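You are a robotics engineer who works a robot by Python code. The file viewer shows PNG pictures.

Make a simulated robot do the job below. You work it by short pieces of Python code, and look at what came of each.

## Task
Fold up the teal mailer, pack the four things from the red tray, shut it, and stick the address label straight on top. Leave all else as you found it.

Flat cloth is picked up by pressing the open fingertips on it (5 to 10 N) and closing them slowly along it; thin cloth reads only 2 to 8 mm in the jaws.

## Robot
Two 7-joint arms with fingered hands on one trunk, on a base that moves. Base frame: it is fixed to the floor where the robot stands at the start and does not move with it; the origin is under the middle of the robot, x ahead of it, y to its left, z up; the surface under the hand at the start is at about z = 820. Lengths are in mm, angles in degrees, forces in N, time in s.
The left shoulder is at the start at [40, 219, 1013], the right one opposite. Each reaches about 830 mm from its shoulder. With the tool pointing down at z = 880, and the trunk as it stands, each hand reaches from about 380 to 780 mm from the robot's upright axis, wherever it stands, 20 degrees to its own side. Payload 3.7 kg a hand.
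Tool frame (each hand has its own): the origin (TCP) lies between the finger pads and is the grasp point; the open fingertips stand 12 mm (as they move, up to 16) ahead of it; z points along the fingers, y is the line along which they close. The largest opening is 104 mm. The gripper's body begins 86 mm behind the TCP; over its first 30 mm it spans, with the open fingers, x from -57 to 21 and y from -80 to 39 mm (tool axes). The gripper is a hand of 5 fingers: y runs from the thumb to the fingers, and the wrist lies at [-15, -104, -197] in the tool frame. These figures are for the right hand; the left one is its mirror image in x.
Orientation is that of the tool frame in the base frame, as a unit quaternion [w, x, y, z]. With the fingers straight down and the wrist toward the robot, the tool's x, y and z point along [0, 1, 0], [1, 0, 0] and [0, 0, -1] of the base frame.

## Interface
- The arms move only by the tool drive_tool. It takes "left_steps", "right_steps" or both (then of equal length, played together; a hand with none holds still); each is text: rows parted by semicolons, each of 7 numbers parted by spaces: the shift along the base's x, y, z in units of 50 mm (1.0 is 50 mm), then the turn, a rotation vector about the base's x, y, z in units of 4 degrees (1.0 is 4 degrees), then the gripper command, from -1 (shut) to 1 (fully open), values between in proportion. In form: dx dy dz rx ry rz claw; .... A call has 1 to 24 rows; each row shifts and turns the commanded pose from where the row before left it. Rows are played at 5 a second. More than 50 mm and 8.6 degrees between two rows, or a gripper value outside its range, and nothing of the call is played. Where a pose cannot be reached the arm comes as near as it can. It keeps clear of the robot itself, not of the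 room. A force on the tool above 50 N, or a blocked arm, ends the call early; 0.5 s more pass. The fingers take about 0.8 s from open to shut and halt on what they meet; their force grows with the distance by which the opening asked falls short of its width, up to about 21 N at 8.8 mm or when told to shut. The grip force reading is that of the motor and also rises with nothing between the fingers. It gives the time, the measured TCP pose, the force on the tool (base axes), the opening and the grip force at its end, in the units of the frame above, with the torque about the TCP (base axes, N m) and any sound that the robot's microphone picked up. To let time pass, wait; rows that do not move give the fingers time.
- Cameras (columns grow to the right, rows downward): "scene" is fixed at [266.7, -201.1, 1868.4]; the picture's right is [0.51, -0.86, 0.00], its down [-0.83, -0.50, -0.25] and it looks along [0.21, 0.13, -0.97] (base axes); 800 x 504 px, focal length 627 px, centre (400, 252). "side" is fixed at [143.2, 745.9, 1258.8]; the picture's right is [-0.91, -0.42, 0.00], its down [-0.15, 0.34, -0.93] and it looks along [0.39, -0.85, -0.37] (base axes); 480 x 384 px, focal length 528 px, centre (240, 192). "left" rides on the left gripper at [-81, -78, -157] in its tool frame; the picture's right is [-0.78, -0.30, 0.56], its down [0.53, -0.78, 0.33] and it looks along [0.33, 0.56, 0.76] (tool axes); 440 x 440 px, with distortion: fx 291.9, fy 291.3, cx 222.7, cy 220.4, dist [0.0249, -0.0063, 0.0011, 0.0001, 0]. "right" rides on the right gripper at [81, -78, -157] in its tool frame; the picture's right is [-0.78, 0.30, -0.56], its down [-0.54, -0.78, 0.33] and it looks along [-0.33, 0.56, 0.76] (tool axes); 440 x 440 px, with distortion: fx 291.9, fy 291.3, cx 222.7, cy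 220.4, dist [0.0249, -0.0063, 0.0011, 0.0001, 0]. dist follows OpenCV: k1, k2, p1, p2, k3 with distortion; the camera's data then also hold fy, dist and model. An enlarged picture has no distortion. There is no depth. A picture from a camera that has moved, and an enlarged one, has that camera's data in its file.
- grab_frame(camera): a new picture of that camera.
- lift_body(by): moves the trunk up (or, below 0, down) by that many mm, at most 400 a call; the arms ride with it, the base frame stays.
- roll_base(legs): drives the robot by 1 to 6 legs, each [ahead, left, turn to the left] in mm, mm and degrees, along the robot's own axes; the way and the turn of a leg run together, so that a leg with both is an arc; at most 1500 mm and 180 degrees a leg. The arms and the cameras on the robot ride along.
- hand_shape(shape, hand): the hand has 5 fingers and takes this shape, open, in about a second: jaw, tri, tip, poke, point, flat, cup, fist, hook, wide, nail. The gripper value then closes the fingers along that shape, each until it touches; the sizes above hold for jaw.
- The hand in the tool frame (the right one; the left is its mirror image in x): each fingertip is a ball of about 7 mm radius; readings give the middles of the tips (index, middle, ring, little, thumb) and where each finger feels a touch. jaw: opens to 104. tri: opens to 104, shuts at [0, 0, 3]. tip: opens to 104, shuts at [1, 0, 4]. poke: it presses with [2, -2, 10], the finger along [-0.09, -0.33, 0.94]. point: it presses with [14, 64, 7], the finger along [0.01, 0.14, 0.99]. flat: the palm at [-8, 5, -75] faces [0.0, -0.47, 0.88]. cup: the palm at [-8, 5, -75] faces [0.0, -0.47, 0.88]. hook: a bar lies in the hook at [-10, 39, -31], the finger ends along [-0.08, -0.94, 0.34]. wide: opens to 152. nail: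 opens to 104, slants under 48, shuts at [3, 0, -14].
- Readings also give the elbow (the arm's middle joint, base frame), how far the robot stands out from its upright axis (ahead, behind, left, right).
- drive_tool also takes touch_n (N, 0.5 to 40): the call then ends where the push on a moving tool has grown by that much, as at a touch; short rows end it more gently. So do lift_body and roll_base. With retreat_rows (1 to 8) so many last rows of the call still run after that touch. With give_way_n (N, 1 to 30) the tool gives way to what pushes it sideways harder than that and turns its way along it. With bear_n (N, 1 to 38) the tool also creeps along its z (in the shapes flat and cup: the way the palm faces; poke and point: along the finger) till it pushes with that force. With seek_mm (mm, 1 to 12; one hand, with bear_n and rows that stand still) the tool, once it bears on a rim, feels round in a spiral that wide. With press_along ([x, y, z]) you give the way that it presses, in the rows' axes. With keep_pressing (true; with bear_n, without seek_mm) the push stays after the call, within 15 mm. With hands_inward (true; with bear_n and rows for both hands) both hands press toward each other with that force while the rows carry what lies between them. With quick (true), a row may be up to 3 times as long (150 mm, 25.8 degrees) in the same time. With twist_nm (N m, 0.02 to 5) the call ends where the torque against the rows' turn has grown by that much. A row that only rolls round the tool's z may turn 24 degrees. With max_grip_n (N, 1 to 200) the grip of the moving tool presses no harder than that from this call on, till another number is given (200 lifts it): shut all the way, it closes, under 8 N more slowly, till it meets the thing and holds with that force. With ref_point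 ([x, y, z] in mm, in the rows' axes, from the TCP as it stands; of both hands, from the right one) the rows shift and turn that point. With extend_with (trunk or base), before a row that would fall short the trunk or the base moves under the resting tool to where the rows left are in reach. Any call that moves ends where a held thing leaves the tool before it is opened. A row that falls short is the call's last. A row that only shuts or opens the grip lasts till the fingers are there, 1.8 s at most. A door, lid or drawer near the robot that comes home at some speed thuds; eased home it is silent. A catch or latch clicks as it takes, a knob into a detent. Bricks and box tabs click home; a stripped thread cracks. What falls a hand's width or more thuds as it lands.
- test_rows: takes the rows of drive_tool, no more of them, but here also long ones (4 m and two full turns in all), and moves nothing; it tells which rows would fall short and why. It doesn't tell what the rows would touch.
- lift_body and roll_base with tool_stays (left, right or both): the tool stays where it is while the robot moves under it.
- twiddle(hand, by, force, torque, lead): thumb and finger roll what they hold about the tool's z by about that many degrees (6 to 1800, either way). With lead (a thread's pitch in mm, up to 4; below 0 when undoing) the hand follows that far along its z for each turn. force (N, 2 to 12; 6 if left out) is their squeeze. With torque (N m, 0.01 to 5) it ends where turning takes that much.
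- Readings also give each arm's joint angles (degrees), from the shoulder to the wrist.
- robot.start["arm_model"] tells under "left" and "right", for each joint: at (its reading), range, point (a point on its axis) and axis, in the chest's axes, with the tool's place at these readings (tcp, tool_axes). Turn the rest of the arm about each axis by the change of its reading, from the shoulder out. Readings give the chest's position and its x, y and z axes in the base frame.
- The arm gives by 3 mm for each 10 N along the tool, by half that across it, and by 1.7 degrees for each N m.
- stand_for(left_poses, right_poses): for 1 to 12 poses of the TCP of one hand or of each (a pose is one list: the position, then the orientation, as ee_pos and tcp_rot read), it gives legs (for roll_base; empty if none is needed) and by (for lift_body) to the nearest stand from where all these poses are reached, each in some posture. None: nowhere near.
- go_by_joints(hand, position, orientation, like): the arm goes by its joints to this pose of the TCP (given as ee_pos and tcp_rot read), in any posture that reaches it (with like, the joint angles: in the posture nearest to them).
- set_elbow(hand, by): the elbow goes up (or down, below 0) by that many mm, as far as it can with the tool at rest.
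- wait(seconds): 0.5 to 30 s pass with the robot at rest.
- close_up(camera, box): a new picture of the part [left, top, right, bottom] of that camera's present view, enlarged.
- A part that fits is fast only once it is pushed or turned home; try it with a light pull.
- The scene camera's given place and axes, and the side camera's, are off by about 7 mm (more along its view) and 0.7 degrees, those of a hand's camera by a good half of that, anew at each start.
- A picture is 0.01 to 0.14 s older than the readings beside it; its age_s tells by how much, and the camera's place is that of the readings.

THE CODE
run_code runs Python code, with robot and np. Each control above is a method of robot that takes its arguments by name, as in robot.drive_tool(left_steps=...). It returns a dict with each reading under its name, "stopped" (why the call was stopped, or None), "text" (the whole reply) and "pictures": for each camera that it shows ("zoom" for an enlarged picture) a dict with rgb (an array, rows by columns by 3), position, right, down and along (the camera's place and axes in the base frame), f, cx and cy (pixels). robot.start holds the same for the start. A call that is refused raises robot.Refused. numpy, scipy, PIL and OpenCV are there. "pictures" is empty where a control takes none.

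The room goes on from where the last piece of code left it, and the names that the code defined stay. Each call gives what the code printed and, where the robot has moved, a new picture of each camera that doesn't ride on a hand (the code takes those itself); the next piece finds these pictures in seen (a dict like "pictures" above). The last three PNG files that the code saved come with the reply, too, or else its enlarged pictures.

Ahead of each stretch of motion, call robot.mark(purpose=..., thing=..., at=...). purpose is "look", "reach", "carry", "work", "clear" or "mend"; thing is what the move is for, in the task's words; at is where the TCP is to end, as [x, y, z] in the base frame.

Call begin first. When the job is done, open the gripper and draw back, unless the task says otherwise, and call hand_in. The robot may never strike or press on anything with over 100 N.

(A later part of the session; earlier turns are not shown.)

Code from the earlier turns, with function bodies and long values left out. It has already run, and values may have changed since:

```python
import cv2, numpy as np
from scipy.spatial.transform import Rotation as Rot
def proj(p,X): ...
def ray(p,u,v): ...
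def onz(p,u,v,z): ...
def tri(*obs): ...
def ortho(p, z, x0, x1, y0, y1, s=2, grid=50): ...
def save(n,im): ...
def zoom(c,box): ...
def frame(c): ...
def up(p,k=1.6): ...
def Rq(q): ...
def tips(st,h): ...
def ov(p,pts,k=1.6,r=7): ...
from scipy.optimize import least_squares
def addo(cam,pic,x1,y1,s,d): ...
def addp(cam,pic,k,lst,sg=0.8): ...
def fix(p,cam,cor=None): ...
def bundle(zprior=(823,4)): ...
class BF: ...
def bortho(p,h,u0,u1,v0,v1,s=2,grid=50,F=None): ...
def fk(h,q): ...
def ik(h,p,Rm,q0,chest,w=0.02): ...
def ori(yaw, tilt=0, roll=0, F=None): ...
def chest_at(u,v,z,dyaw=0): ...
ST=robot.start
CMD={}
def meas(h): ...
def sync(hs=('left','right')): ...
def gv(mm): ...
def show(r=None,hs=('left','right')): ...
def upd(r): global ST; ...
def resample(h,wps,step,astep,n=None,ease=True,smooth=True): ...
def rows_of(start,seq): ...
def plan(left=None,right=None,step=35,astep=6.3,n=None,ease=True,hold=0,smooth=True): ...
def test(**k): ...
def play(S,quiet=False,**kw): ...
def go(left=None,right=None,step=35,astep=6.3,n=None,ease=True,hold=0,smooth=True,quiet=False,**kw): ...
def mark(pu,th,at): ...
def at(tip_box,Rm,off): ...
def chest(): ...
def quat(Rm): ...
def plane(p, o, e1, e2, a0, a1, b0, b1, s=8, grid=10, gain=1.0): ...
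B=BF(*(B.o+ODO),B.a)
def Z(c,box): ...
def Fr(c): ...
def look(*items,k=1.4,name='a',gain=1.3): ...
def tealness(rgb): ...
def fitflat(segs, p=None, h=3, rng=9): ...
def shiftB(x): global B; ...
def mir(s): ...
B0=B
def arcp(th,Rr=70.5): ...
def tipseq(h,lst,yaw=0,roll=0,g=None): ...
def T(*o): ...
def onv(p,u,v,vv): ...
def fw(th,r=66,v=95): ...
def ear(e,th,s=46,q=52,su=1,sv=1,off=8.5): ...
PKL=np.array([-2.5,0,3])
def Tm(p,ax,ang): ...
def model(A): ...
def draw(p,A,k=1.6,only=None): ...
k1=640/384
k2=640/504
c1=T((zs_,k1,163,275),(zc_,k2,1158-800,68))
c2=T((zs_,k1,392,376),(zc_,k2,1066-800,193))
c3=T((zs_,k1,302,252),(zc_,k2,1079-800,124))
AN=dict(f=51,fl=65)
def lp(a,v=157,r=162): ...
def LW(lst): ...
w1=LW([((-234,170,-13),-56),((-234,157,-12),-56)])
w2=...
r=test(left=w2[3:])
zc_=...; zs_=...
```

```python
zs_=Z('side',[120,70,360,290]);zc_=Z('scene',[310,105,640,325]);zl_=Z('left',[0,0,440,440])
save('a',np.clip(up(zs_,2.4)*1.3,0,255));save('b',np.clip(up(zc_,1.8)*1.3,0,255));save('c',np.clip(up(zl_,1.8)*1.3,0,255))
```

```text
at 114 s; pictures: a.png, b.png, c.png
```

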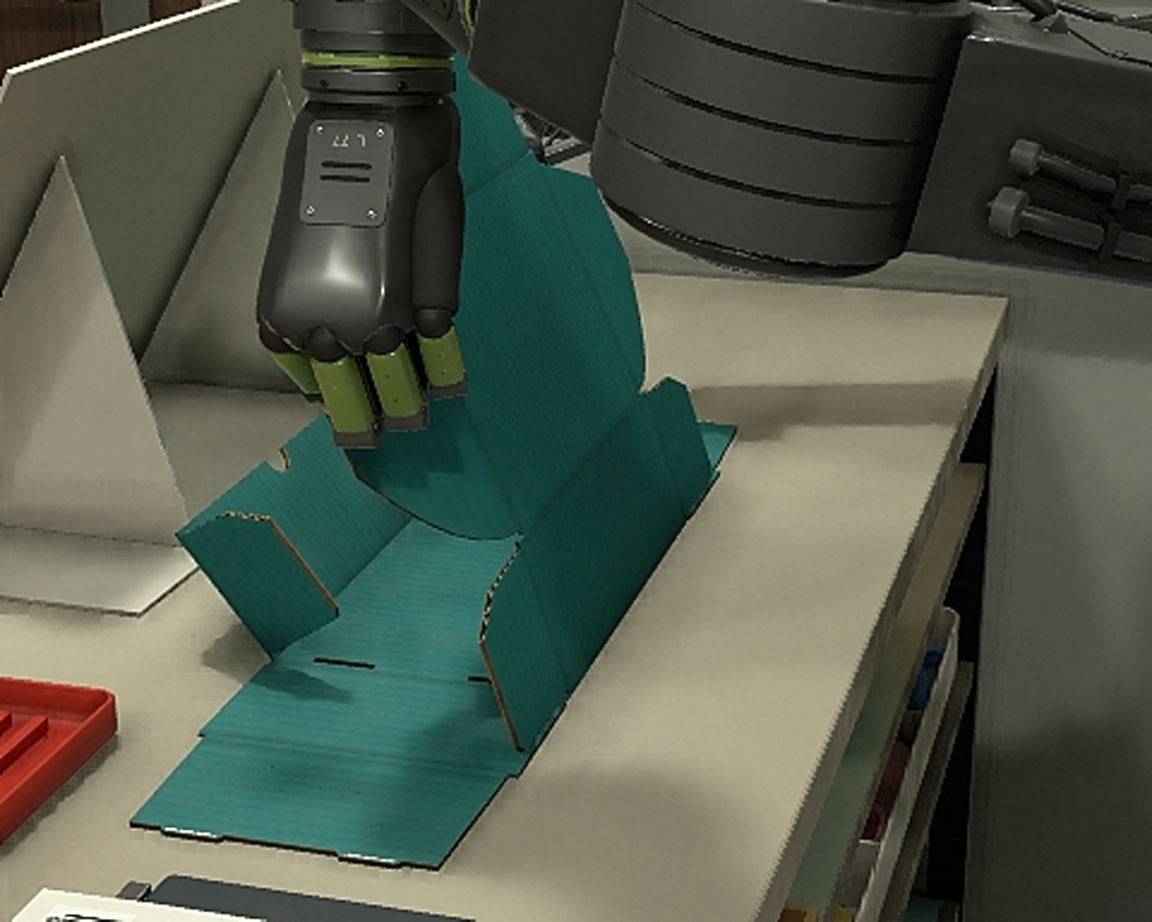

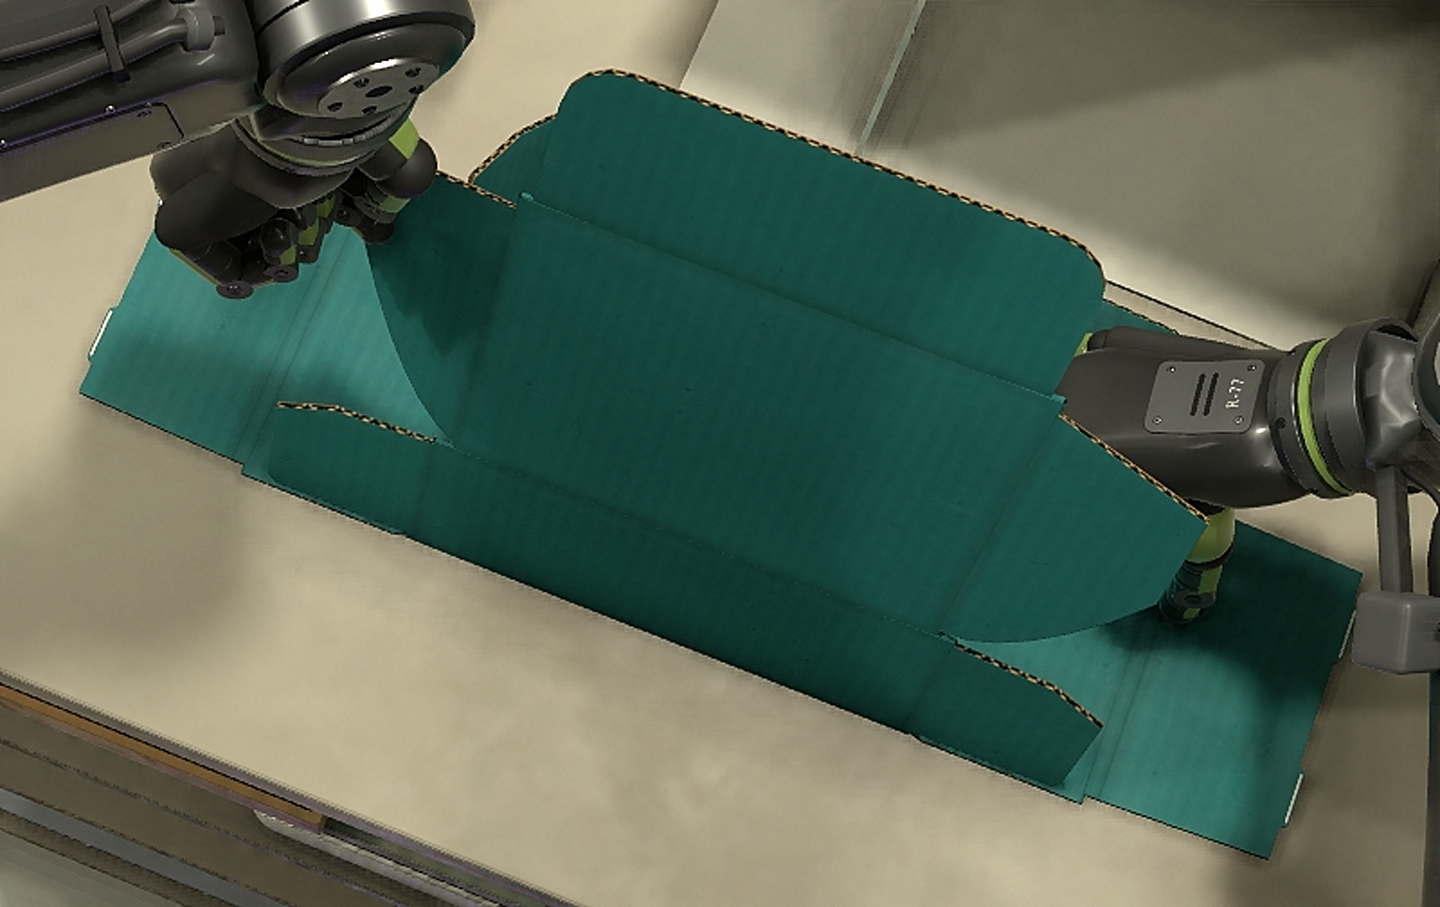

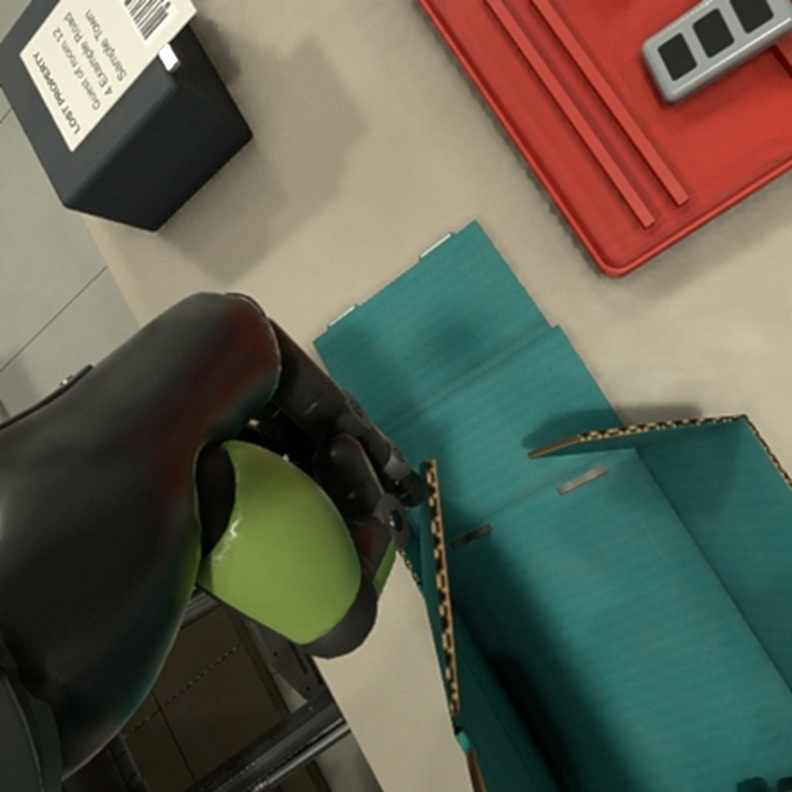

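```python
def fitm(obs,keys,pose=True):
    # obs: (pic,k,panel,vertex,u,v)
    def un(x):
        A=dict(AN);A.update(dict(zip(keys,x[3:])));o=B.w([x[0],x[1],0]);return A,BF(o[0],o[1],B.o[2],B.a+x[2])
    def res(x):
        A,F=un(x);M=model(A);r=[]
        for p_,k,n,i,u,v in obs:
            X=F.w(M[n][i]);dd=(X-p_['position'])@p_['along'];r+=list((proj(p_,X)[0]-[u/k,v/k])*dd/p_['f'])
        return np.r_[r,x[:3]*(0.01 if pose else 100),0.01*(x[3:]-x0[3:])]
    x0=np.r_[0,0,0,[AN.get(k,0) for k in keys]].astype(float)
    s=least_squares(res,x0,loss='soft_l1');AN.update(un(s.x)[0]);shiftB(s.x[:3])
    print('shift',s.x[:3].round(1),{k:round(float(AN[k]),1) for k in keys},'res',np.round(s.fun[:2*len(obs)],1).tolist())
C=lambda n,i,u,v:(zc_,1.8,n,i,u,v);Sd=lambda n,i,u,v:(zs_,2.4,n,i,u,v);Lc=lambda n,i,u,v:(zl_,1.8,n,i,u,v)
fitm([C('il',2,80,392),C('ir',2,1268,857),C('ir',1,1361,574),C('ol',2,242,472),C('or',2,1082,802),C('bl',3,279,405),C('br',3,1101,725),C('lid',1,523,196),C('lid',2,1063,399),C('wr',5,1206,520),
 Sd('il',1,131,824),Sd('il',2,440,866),Sd('f',1,178,536),Sd('bl',3,483,641),Sd('lid',2,533,152),Sd('fl',3,270,519),Lc('wl',5,430,461),Lc('il',1,475,222),Lc('il',2,314,342),Lc('f',1,745,416),Lc('lid',1,466,745)],['b','lid','wl','wr','f','fl','bl','br'])
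show()
```

```text
shift [ 5.6  0.5 -1.8] {'b': 103.4, 'lid': 13.2, 'wl': 27.7, 'wr': 3.5, 'f': 53.1, 'fl': 66.6, 'bl': 3.0, 'br': 4.1} res [0.3, 0.7, 0.3, 0.9, 0.4, -0.1, 1.0, 1.1, -0.3, 0.4, 0.3, 0.9, 1.6, 0.2, 0.9, 1.5, 1.7, 2.4, 2.9, 0.1, -0.6, -0.3, -0.9, 0.7, -0.8, -2.2, -0.5, -0.1, -1.1, -0.1, -0.1, -0.1, -0.0, -3.2, -0.3, -4.1, -1.6, -3.6, -2.5, -2.6, -2.4, -7.4]
t 112.1 stopped None {'left_mean force': [-0.7, 0.35, 0.91], 'left_touch': [[-5.8, 1.8, 8.3], None, None, None, None], 'right_mean force': [0.42, 2.85, 17.86], 'right_touch': [None, [-15.1, 61.2, 12.2], None, None, [-6.0, -60.2, 8.3]]}
  left tcp [ -0.9 155.1 143.3] err [ 2.7 -2.7 -1.1] F [-0.8  1.2  0.6] w 0.0 gf 0.2 elbow [-212.  368.  328.] q [ 104.   31.  -92.   81.   95. -104.  142.]
    tips [[1.2, 155.5, 138.6], [-9.6, 173.7, 187.5], [-26.6, 174.4, 195.9], [-38.8, 175.4, 202.7], [4.3, 171.5, 181.1]]
  right tcp [  20.5 -143.9   16.7] err [2.3 0.9 0.4] F [ 1.8  2.3 19.1] w 95.7 gf 0.0 elbow [-206. -326.  202.] q [ 76.  24. -69.  44. 111. -90. -70.]
    tips [[12.2, -85.9, 16.6], [28.3, -84.3, 12.9], [46.1, -83.2, 13.9], [65.5, -87.2, 28.6], [21.5, -199.1, 12.9]]
at 114 s; pictures: none, as the robot has not moved
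```

```python
sync(['left'])
def LW2(lst): return [(at(p_,ori(y,t,ro),PKL),ori(y,t,ro)) for p_,y,t,ro in lst]
w=LW2([((-6,120,132),88,-24,-5),((-12,85,122),85,-20,-10),(lp(123,50,130),80,-15,-14)])
r=test(left=w)
if not any('short' in k for k in r):
    mark('work','lid and back wall of the teal mailer',w[-1][0])
    go(left=w,step=20,hold=2);show(hs=['right'])
    zs_=Z('side',[120,70,360,290]);zc_=Z('scene',[310,105,640,325])
    AN.update(b=121,lid=10,wl=8)
    save('a',np.hstack([draw(zs_,AN,k1),draw(zc_,AN,k2)[:640]]))
```

```text
5 rows: every row is in reach
left fingertips at the last pose, as now bent (base frame): [[597.0, -110.0, 929.0], [574.0, -102.0, 975.0], [557.0, -102.0, 979.0], [544.0, -102.0, 983.0], [591.0, -103.0, 972.0]]
t 118.7 stopped None {'left_mean force': [-4.85, 18.6, 8.65], 'left_touch': [[-3.0, 15.3, 11.5], None, None, None, None], 'right_mean force': [4.0, -9.93, 18.53], 'right_touch': [None, [-17.4, 66.5, 11.4], None, None, [-3.6, -63.5, 8.5]]}
  left tcp [ -2.3  59.2 114.4] err [1.5 7.9 1.7] F [-0.3 18.   3.9] w 0.0 gf 0.0 elbow [-187.  286.  335.] q [ 104.   15.  -98.   88.   81. -101.  154.]
    tips [[1.9, 67.5, 106.4], [-20.5, 69.5, 158.4], [-38.9, 71.4, 162.5], [-52.4, 73.1, 166.2], [-5.7, 66.1, 155.2]]
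t 118.7 stopped None {'left_mean force': [-4.85, 18.6, 8.65], 'left_touch': [[-3.0, 15.3, 11.5], None, None, None, None], 'right_mean force': [4.0, -9.93, 18.53], 'right_touch': [None, [-17.4, 66.5, 11.4], None, None, [-3.6, -63.5, 8.5]]}
  right tcp [  19.5 -150.7   15.6] err [ 1.3 -5.9 -0.7] F [  3.5 -11.8  19.8] w 94.3 gf 0.0 elbow [-206. -326.  200.] q [ 76.  24. -68.  43. 111. -91. -70.]
    tips [[11.7, -92.7, 16.0], [30.4, -87.7, 11.6], [45.6, -90.2, 13.0], [65.1, -94.5, 27.4], [19.5, -208.6, 12.1]]
at 119 s; pictures: scene, side, a.png
```

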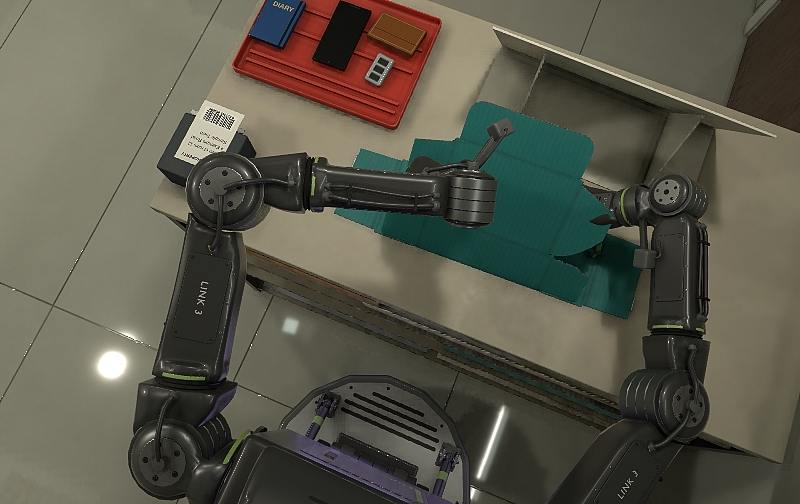

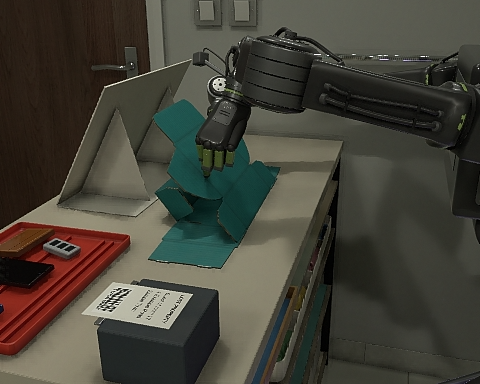

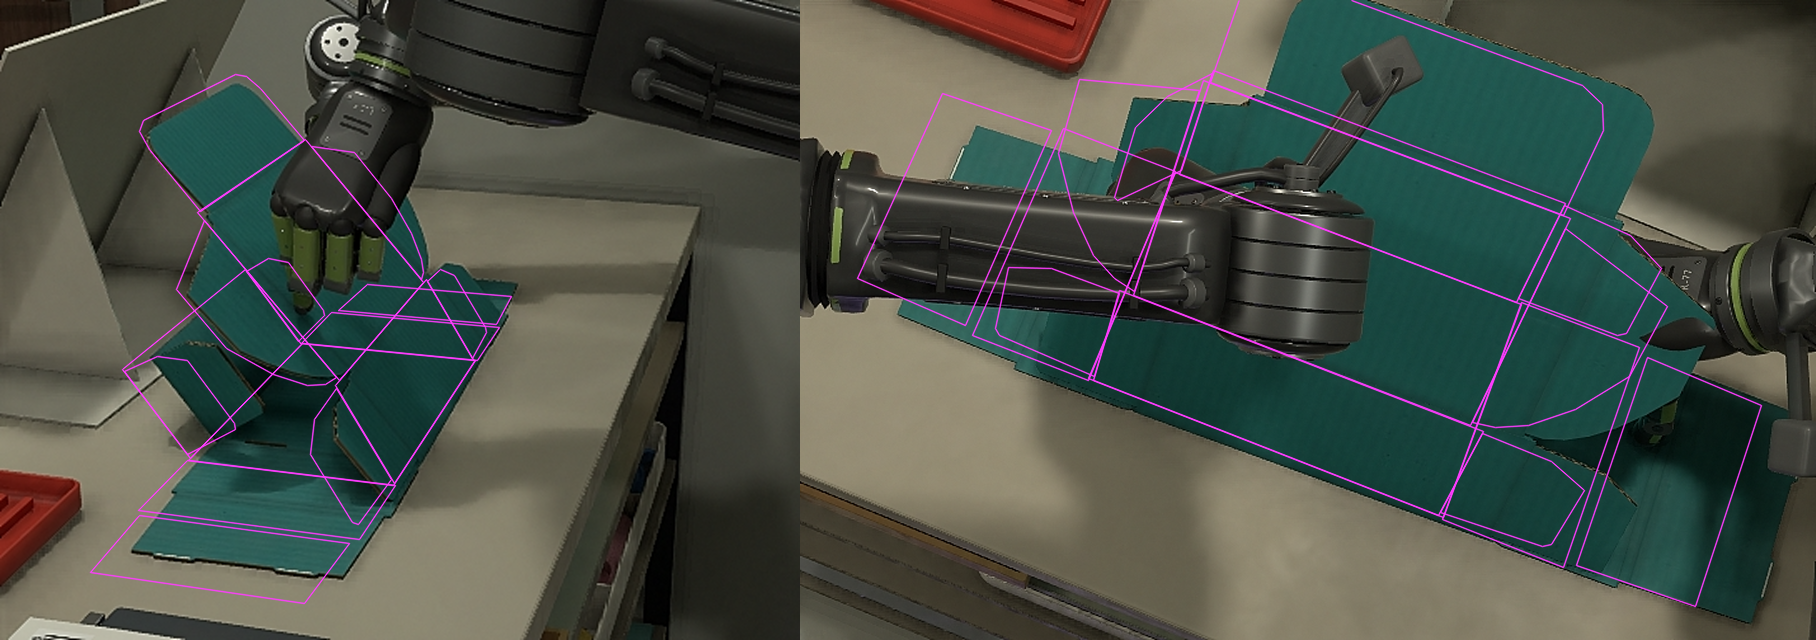

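```python
zs_=Z('side',[130,80,330,280]);zc_=Z('scene',[320,90,660,330]);zl_=Z('left',[0,0,440,440]);zr_=Z('right',[0,0,440,440])
save('a',np.clip(up(zs_,2.4)*1.3,0,255));save('b',np.clip(up(zc_,1.8)*1.3,0,255));save('c',np.clip(np.hstack([up(zl_,1.7),up(zr_,1.7)])*1.4,0,255))
print(ST['left_fingertips'],ST['left_torque'],ST['right_torque'])
```

```text
[[-0.8, 10.6, 6.2], [8.1, -4.0, -47.9], [25.0, -7.0, -55.9], [37.2, -9.0, -62.6], [-5.8, -3.3, -41.0]] [0.38, -0.09, 0.17] [0.62, 0.4, -0.1]
at 121 s; pictures: a.png, b.png, c.png
```

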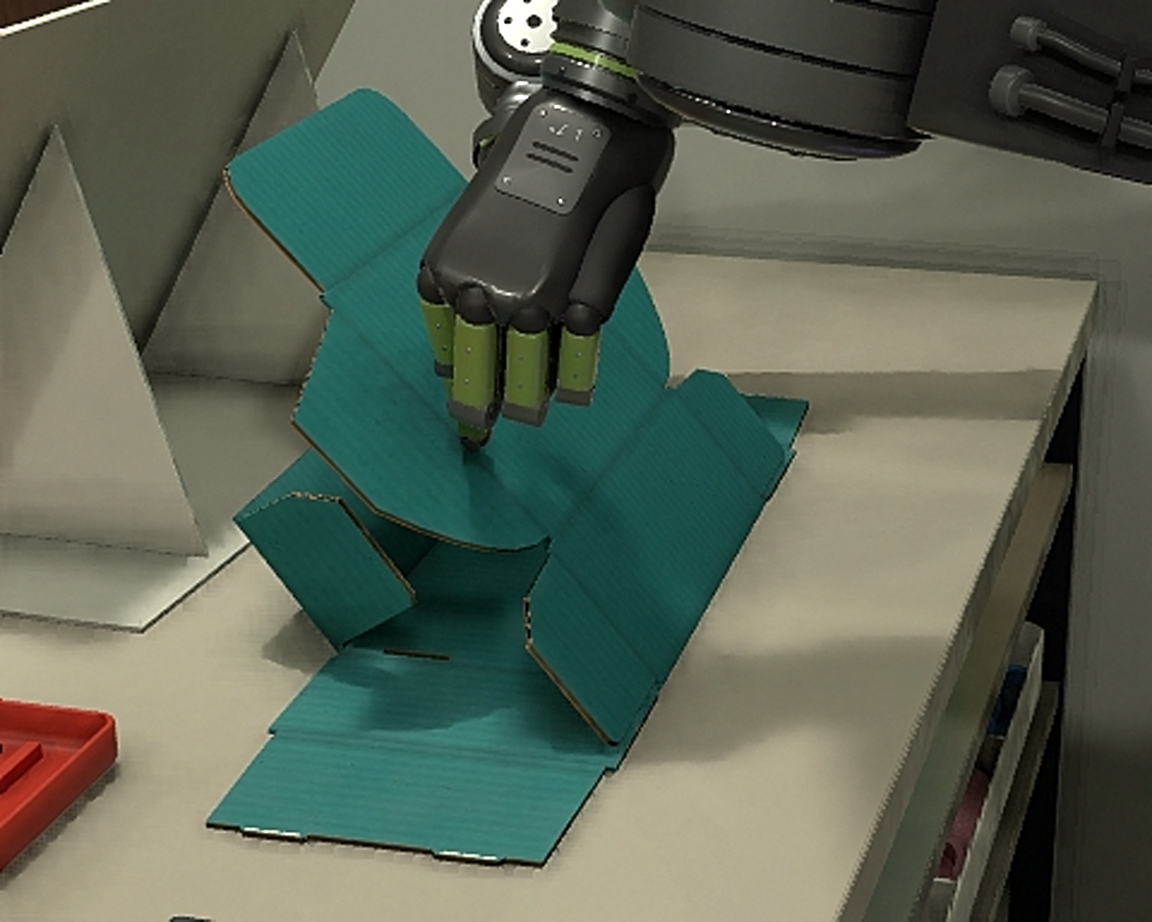

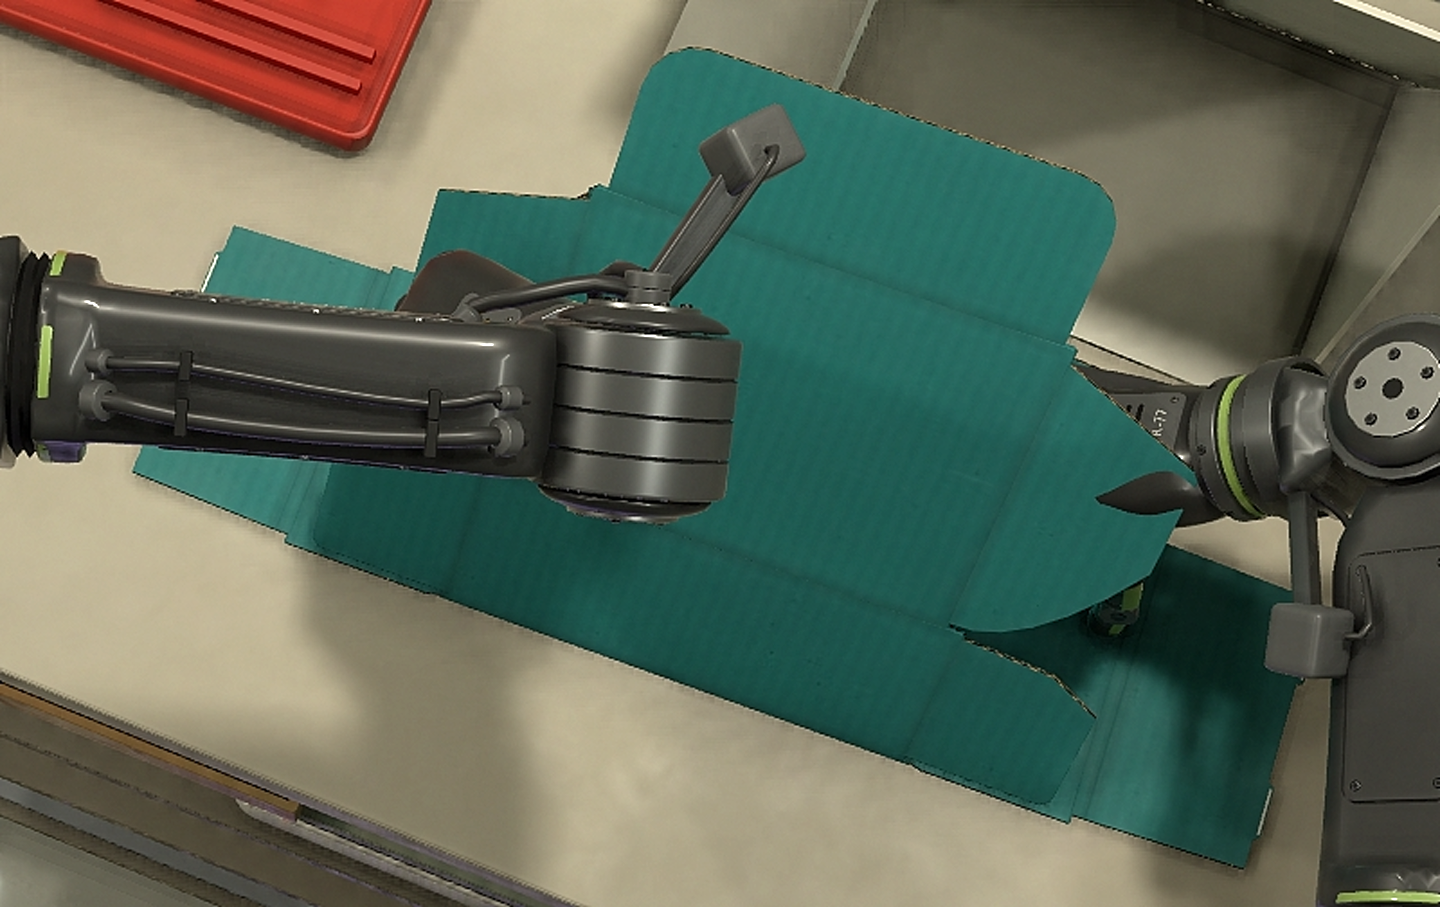

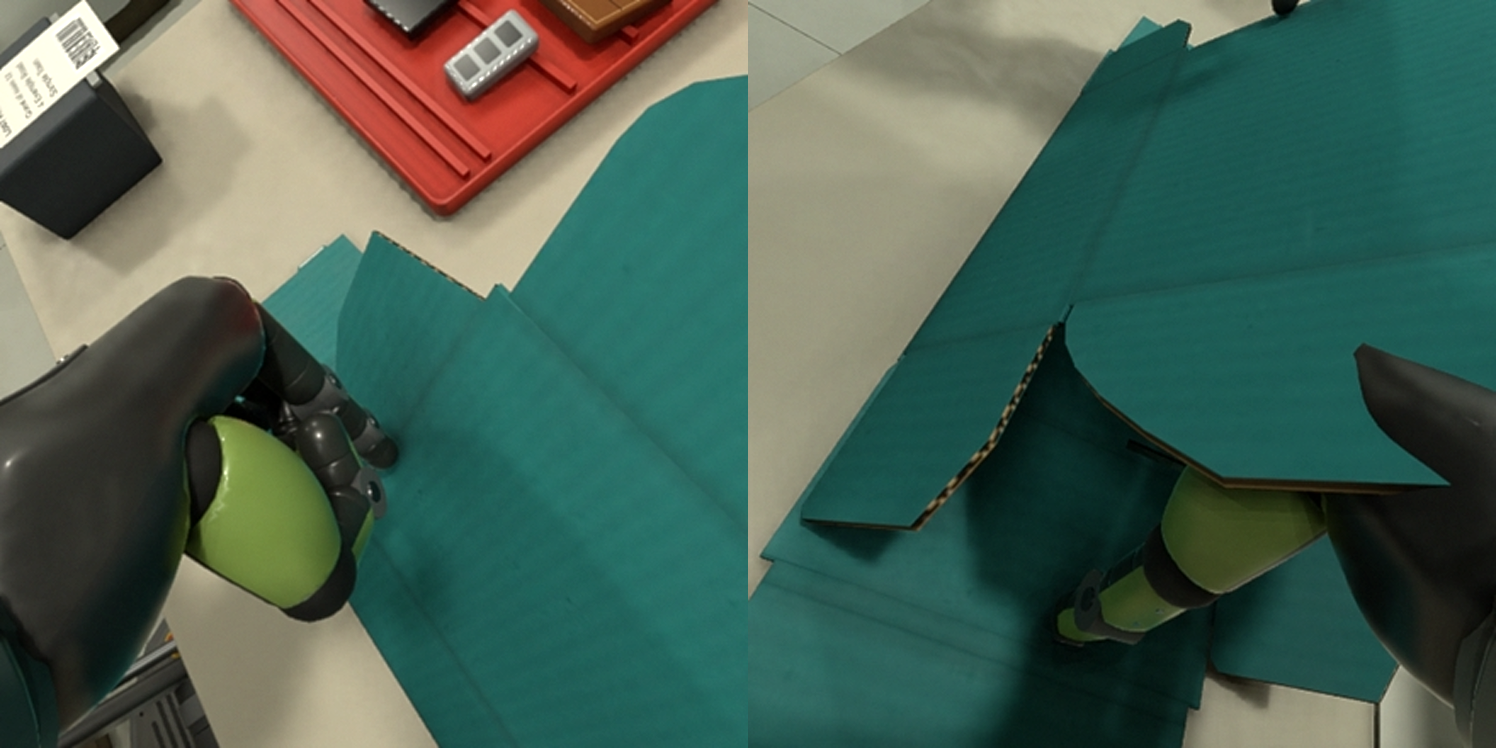

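```python
mark('mend','lid of the teal mailer',CMD['left'][0]+B.R@[0,20,0])
go(left=[(CMD['left'][0]+B.R@[0,21,0],None)],n=4,hold=3);show(hs=['right']);print(ST['left_fingertips'][0])
zs_=Z('side',[130,80,330,280]);zc_=Z('scene',[320,90,660,330])
save('a',np.clip(up(zs_,2.4)*1.3,0,255));save('b',np.clip(up(zc_,1.8)*1.3,0,255))
```

```text
t 123.0 stopped None {'left_mean force': [-3.97, 10.46, -3.05], 'left_touch': [[-6.0, -5.5, 8.0], None, None, None, None], 'right_mean force': [3.91, -12.94, 18.77], 'right_touch': [None, [-15.4, 62.0, 11.3], None, None, [-6.4, -64.9, 7.3]]}
  left tcp [ -2.8  75.1 109. ] err [ 1.   2.8 -3.7] F [-2.5 10.5 -2.4] w 0.0 gf 0.1 elbow [-192.  306.  331.] q [ 104.   19.  -98.   91.   80. -100.  153.]
    tips [[-0.8, 67.9, 111.3], [-20.4, 86.2, 153.1], [-38.7, 88.4, 157.3], [-52.1, 90.4, 161.2], [-5.7, 82.6, 149.8]]
t 123.0 stopped None {'left_mean force': [-3.97, 10.46, -3.05], 'left_touch': [[-6.0, -5.5, 8.0], None, None, None, None], 'right_mean force': [3.91, -12.94, 18.77], 'right_touch': [None, [-15.4, 62.0, 11.3], None, None, [-6.4, -64.9, 7.3]]}
  right tcp [  20.5 -152.4   15.9] err [ 2.2 -7.6 -0.4] F [  2.  -14.2  18.7] w 94.3 gf 0.1 elbow [-209. -327.  198.] q [ 76.  24. -68.  44. 111. -91. -69.]
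    tips [[13.1, -94.3, 16.4], [29.9, -92.8, 12.9], [47.0, -92.1, 13.2], [66.6, -96.6, 27.5], [20.8, -210.7, 13.0]]
[-3.7, -6.9, 0.3]
at 123 s; pictures: scene, side, a.png, b.png
```

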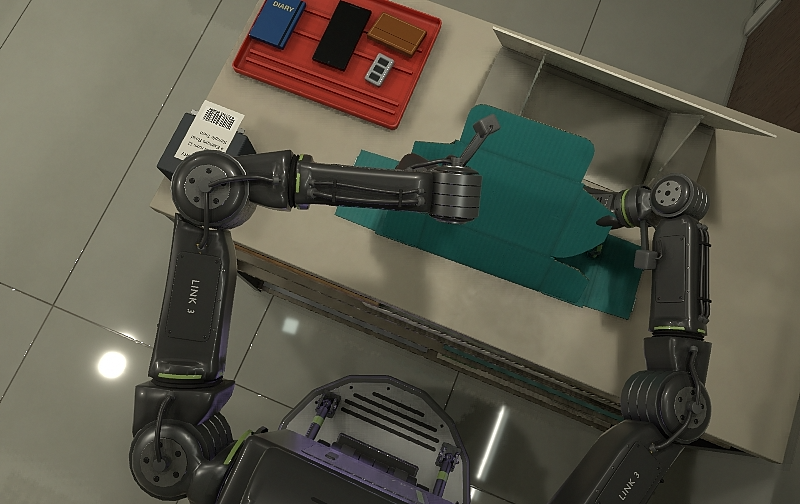

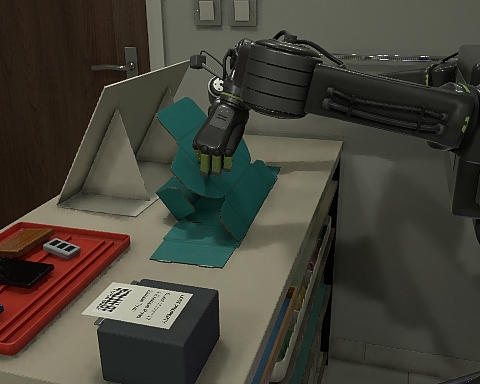

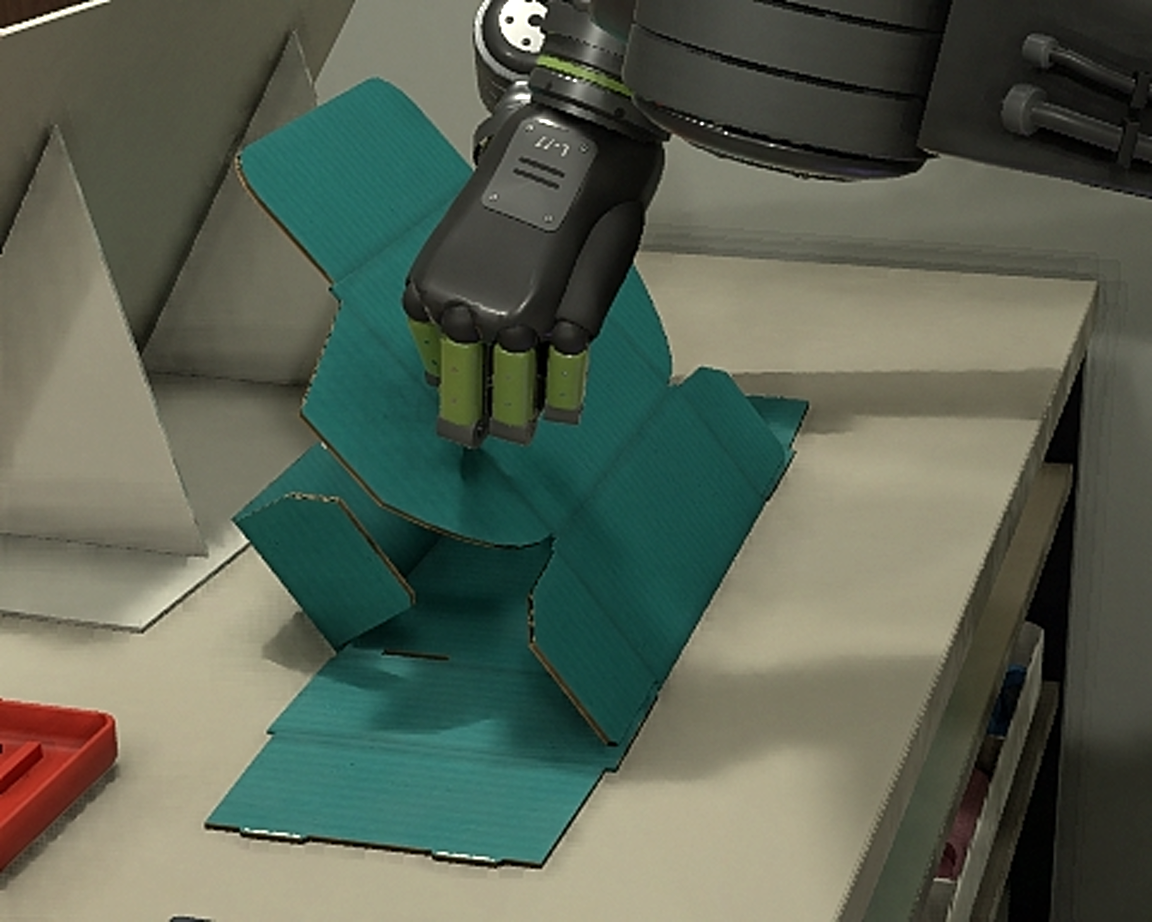

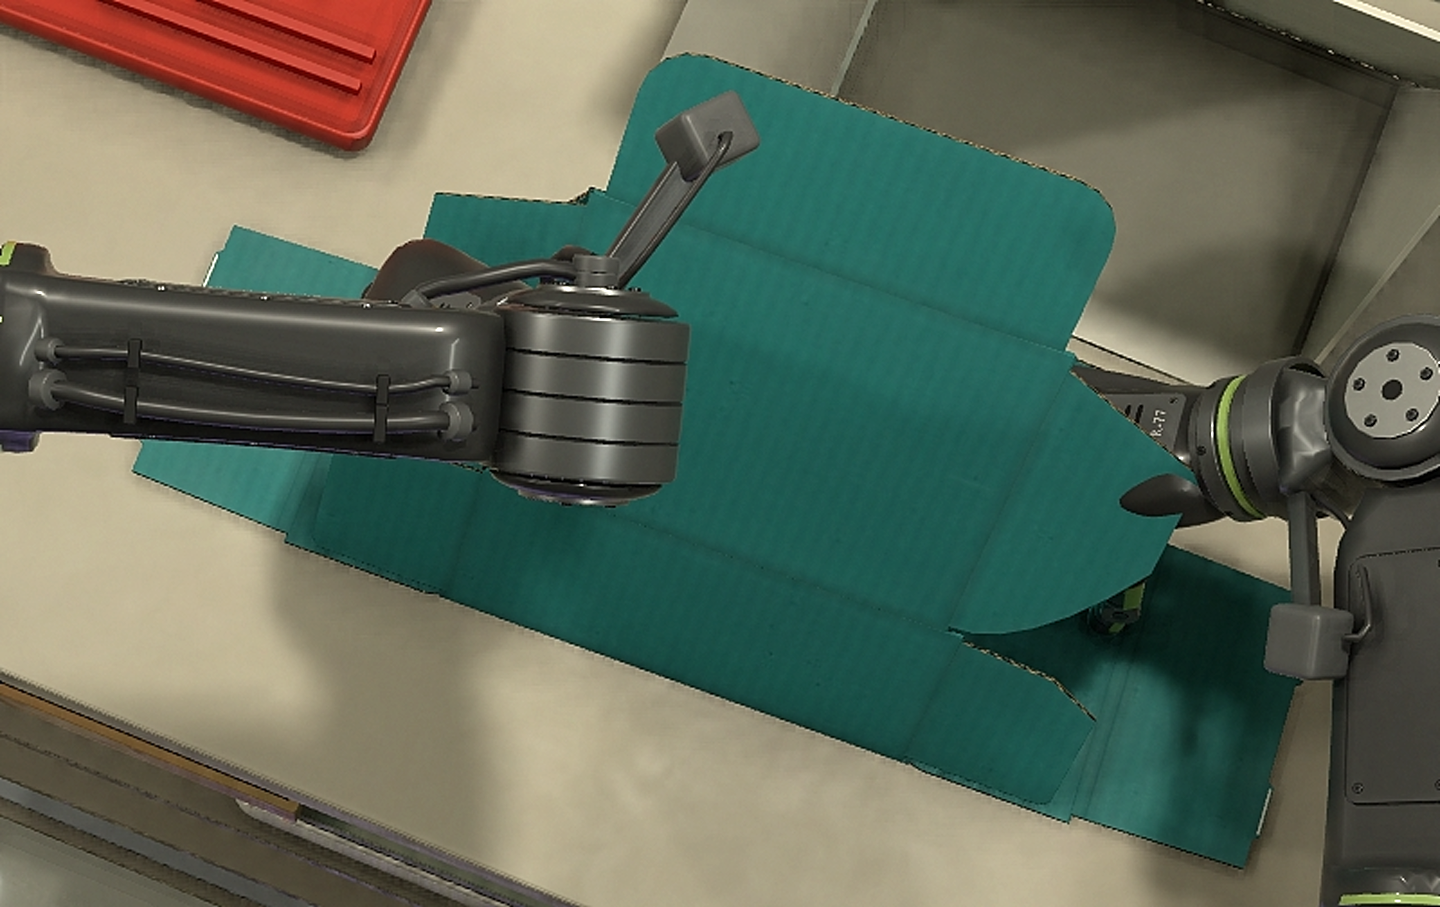

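```python
r=upd(robot.wait(seconds=1.5));show();print(ST['left_fingertips'][0],ST['left_grasp_force'],ST['left_torque'])
look(('left',[170,200,280,310]),gain=1.6)
```

```text
t 126.6 stopped None {'left_mean force': [-1.5, 2.17, 1.71], 'left_touch': [[-4.8, 2.2, 10.2], None, None, None, None], 'right_mean force': [4.86, -9.43, 18.03], 'right_touch': [None, [-14.4, 61.9, 10.3], None, None, [-6.2, -62.1, 8.0]]}
  left tcp [ -3.2  70.6 112.8] err [ 0.7 -1.7  0.1] F [-1.4  1.9  0.7] w 0.0 gf 0.0 elbow [-190.  307.  334.] q [ 104.   19.  -98.   91.   81. -100.  153.]
    tips [[-1.2, 68.5, 110.9], [-20.8, 82.2, 156.7], [-39.2, 84.6, 160.9], [-52.5, 86.7, 164.7], [-6.1, 78.6, 153.5]]
  right tcp [  20.2 -150.6   15.7] err [ 1.9 -5.8 -0.6] F [ 3.1 -9.9 17. ] w 93.0 gf 0.0 elbow [-209. -327.  200.] q [ 77.  24. -68.  44. 111. -91. -69.]
    tips [[12.4, -92.5, 16.0], [29.2, -91.0, 12.6], [46.3, -90.2, 12.9], [65.9, -94.5, 27.3], [20.7, -207.5, 12.7]]
[-1.8, -1.1, 2.8] 0.0 [0.02, -0.01, 0.01]
at 127 s; pictures: scene, side, a.png
```

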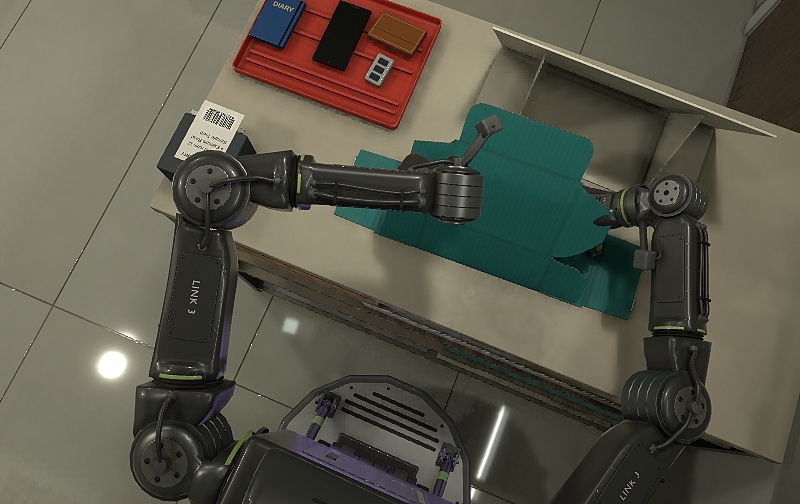

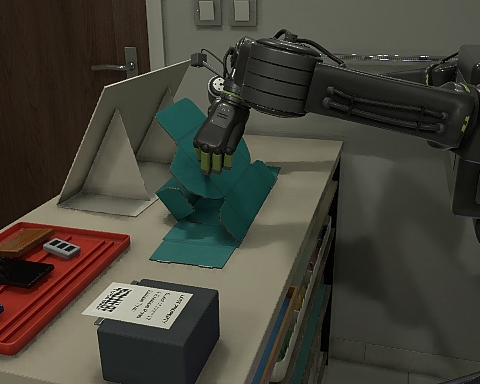

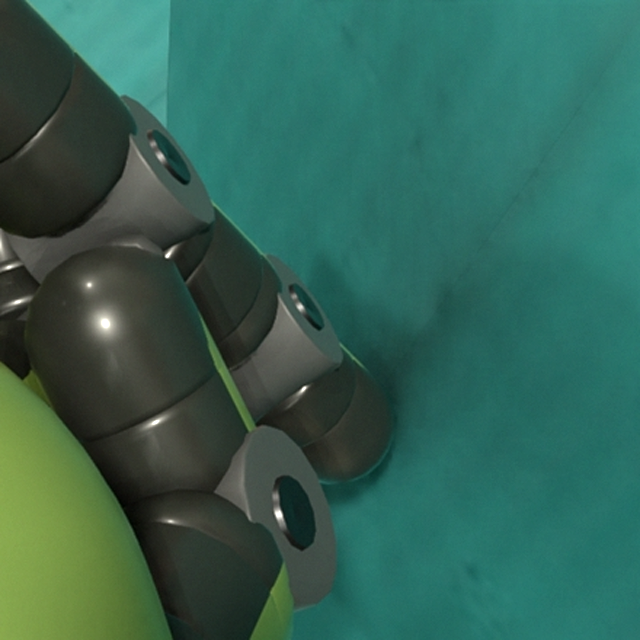

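```python
C=lambda n,i,u,v:(zc_,1.8,n,i,u,v);Sd=lambda n,i,u,v:(zs_,2.4,n,i,u,v)
fitm([C('il',2,132,470),C('il',1,234,226),C('ir',2,1245,867),C('ol',2,286,541),C('or',2,1070,823),C('br',3,1095,718),C('lid',1,592,188),C('lid',2,1075,354),C('wl',5,435,194),
 Sd('il',1,206,824),Sd('il',2,543,863),Sd('f',1,234,519),Sd('bl',3,533,647),Sd('lid',1,331,289),Sd('fl',3,340,500),Sd('wl',5,302,412),Sd('ir',2,807,402)],['b','lid','wl','f','fl','bl','br'])
show();print(B.o,B.a)
M=model(AN);print('stand gusset foot',B.l(B0.w([162,-2,0])),'tuck',M['tuck'][3])
```

```text
shift [ -6.3 -32.6   1.9] {'b': 126.8, 'lid': 6.6, 'wl': 11.5, 'f': 53.0, 'fl': 66.8, 'bl': 0.8, 'br': 1.7} res [0.3, 1.4, -0.4, 0.4, -1.6, 0.1, 0.2, 1.0, -1.0, -0.8, 0.4, 0.0, 1.3, 1.8, 0.5, 0.9, -0.1, 0.2, -0.3, 0.7, -0.4, 1.2, -0.5, -1.0, -0.5, -1.0, -0.6, 0.2, -0.0, -0.0, -0.6, -0.4, -0.3, 0.3]
t 126.6 stopped None {'left_mean force': [-1.5, 2.17, 1.71], 'left_touch': [[-4.8, 2.2, 10.2], None, None, None, None], 'right_mean force': [4.86, -9.43, 18.03], 'right_touch': [None, [-14.4, 61.9, 10.3], None, None, [-6.2, -62.1, 8.0]]}
  left tcp [  6.6 103.1 112.8] err [ 0.6 -1.7  0.1] F [-1.4  2.   0.7] w 0.0 gf 0.0 elbow [-172.  345.  334.] q [ 104.   19.  -98.   91.   81. -100.  153.]
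    tips [[8.5, 100.9, 110.9], [-10.6, 115.3, 156.7], [-28.9, 118.2, 160.9], [-42.2, 120.8, 164.7], [4.0, 111.1, 153.5]]
  right tcp [  22.5 -118.8   15.7] err [ 1.7 -5.9 -0.6] F [  2.8 -10.   17. ] w 93.0 gf 0.0 elbow [-213. -287.  200.] q [ 77.  24. -68.  44. 111. -91. -69.]
    tips [[16.7, -60.5, 16.0], [33.5, -59.5, 12.6], [50.7, -59.3, 12.9], [70.1, -64.2, 27.3], [21.1, -175.7, 12.7]]
[ 603.9 -194.9  818.3] 10.252756778114126
stand gusset foot [171.7  21.9   0. ] tuck [117.4  79.  214. ]
at 127 s; pictures: none, as the robot has not moved
```

```python
sync()
pR,RR0=CMD['right'];th0=np.array([0.5,-58.5,2.4]);c0=pR+RR0@th0
def thw(w): return np.array([0.3,-(w/2+7) if w<104 else -58.5,2.6])
def rx(a): return Rot.from_rotvec(np.radians(a)*(B.R@[1,0,0])).as_matrix()
seq=[]
for dv,t,w in((-2.5,1,104),(-4.5,3,104),(-4.5,4,92),(-4.5,6,79),(-4.5,9,66),(-4.5,13,53),(-4.5,18,40),(-4.5,24,28),(-4.5,30,17),(-4.5,35,9),(-4.5,38,6),(-4.5,38,6),(-4.5,38,6)):
    Rm=rx(t)@RR0;seq.append((c0+B.R@[0,dv,0]-Rm@thw(w),Rm,gv(w)))
print((rx(38)@RR0)[:,2]@B.R)
t_=robot.test_rows(right_steps=';'.join(rows_of(CMD['right'],seq)));print(t_['text'][:200])
if not any('short' in k for k in t_):
    mark('work','hold down the teal mailer',seq[-1][0])
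    r=play({'right':seq},bear_n=16,press_along=[0,0,-1],keep_pressing=True);show(hs=['left'])
    zs_=Z('side',[120,70,360,290]);zc_=Z('scene',[310,90,680,335])
    save('a',np.hstack([draw(zs_,AN,k1),draw(zc_,AN,k2)[:640]]))
```

```text
[-0.2  0.6 -0.7]
right hand would fall short: row 9, 10 (row 9: joint 4 at its end (1 is at the shoulder); short by 5.0 mm and 5.0 degrees; the last pose is in reach with the trunk moved by -150.0 mm; with extend_with
at 129 s; pictures: scene, side
```

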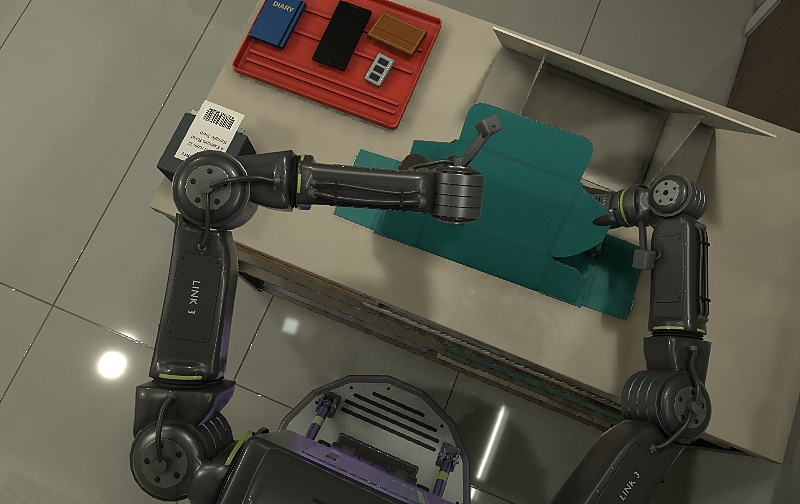

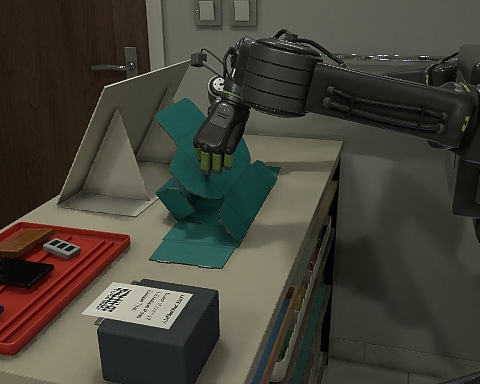

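```python
seq=[]
for dv,t,w,f in((-2.5,1,104,0),(-4.5,3,104,0),(-4.5,4,92,0),(-4.5,6,79,0),(-4.5,9,66,.1),(-4.5,13,53,.25),(-4.5,18,40,.45),(-4.5,24,28,.65),(-4.5,30,17,.8),(-4.5,35,9,.95),(-4.5,38,6,1),(-4.5,38,6,1),(-4.5,38,6,1)):
    Rm=rx(t)@Rot.from_rotvec(np.radians(-15*f)*(B.R@[0,1,0])).as_matrix()@RR0;seq.append((c0+B.R@[0,dv,0]-Rm@thw(w),Rm,gv(w)))
print(seq[-1][1][:,2]@B.R)
t_=robot.test_rows(right_steps=';'.join(rows_of(CMD['right'],seq)));print(t_['text'][:200])
if not any('short' in k for k in t_):
    mark('work','hold down the teal mailer',seq[-1][0])
    r=play({'right':seq},bear_n=16,press_along=[0,0,-1],keep_pressing=True);show(hs=['left'])
    zs_=Z('side',[120,70,360,290]);zc_=Z('scene',[310,90,680,335])
    save('a',np.hstack([draw(zs_,AN,k1),draw(zc_,AN,k2)[:640]]))
```

```text
[ 0.   0.7 -0.8]
every row is in reach
right fingertips at the last pose, as now bent (base frame): [[639.0, -316.0, 862.0], [656.0, -313.0, 863.0], [673.0, -312.0, 867.0], [689.0, -324.0, 880.0], [661.0, -405.0, 792.
t 133.9 stopped None {'left_mean force': [-0.47, -0.27, 0.45], 'left_touch': [[-4.3, 6.5, 11.6], None, None, None, None], 'right_mean force': [-0.81, -0.34, 5.64]}
  right tcp [  19.7 -174.3   10.4] err [0. 0. 0.] F [-1.  -1.7  3.4] w 8.5 gf 9.6 elbow [-266. -339.  131.] q [ 59.  34. -46.  40. 131. -91. -97.]
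    tips [[13.7, -163.3, 14.2], [30.6, -165.9, 14.8], [47.6, -166.7, 17.9], [62.3, -173.1, 28.7], [16.8, -173.3, 13.8]]
t 133.9 stopped None {'left_mean force': [-0.47, -0.27, 0.45], 'left_touch': [[-4.3, 6.5, 11.6], None, None, None, None], 'right_mean force': [-0.81, -0.34, 5.64]}
  left tcp [  7.5 104.2 112.1] err [ 0.9  1.2 -0.7] F [0.5 0.2 2.5] w 0.0 gf 0.0 elbow [-172.  345.  334.] q [ 104.   19.  -98.   91.   81. -100.  153.]
    tips [[10.3, 104.8, 108.6], [-9.7, 116.4, 156.0], [-28.0, 119.4, 160.2], [-41.3, 121.9, 164.0], [4.9, 112.3, 152.8]]
at 134 s; pictures: scene, side, a.png
```

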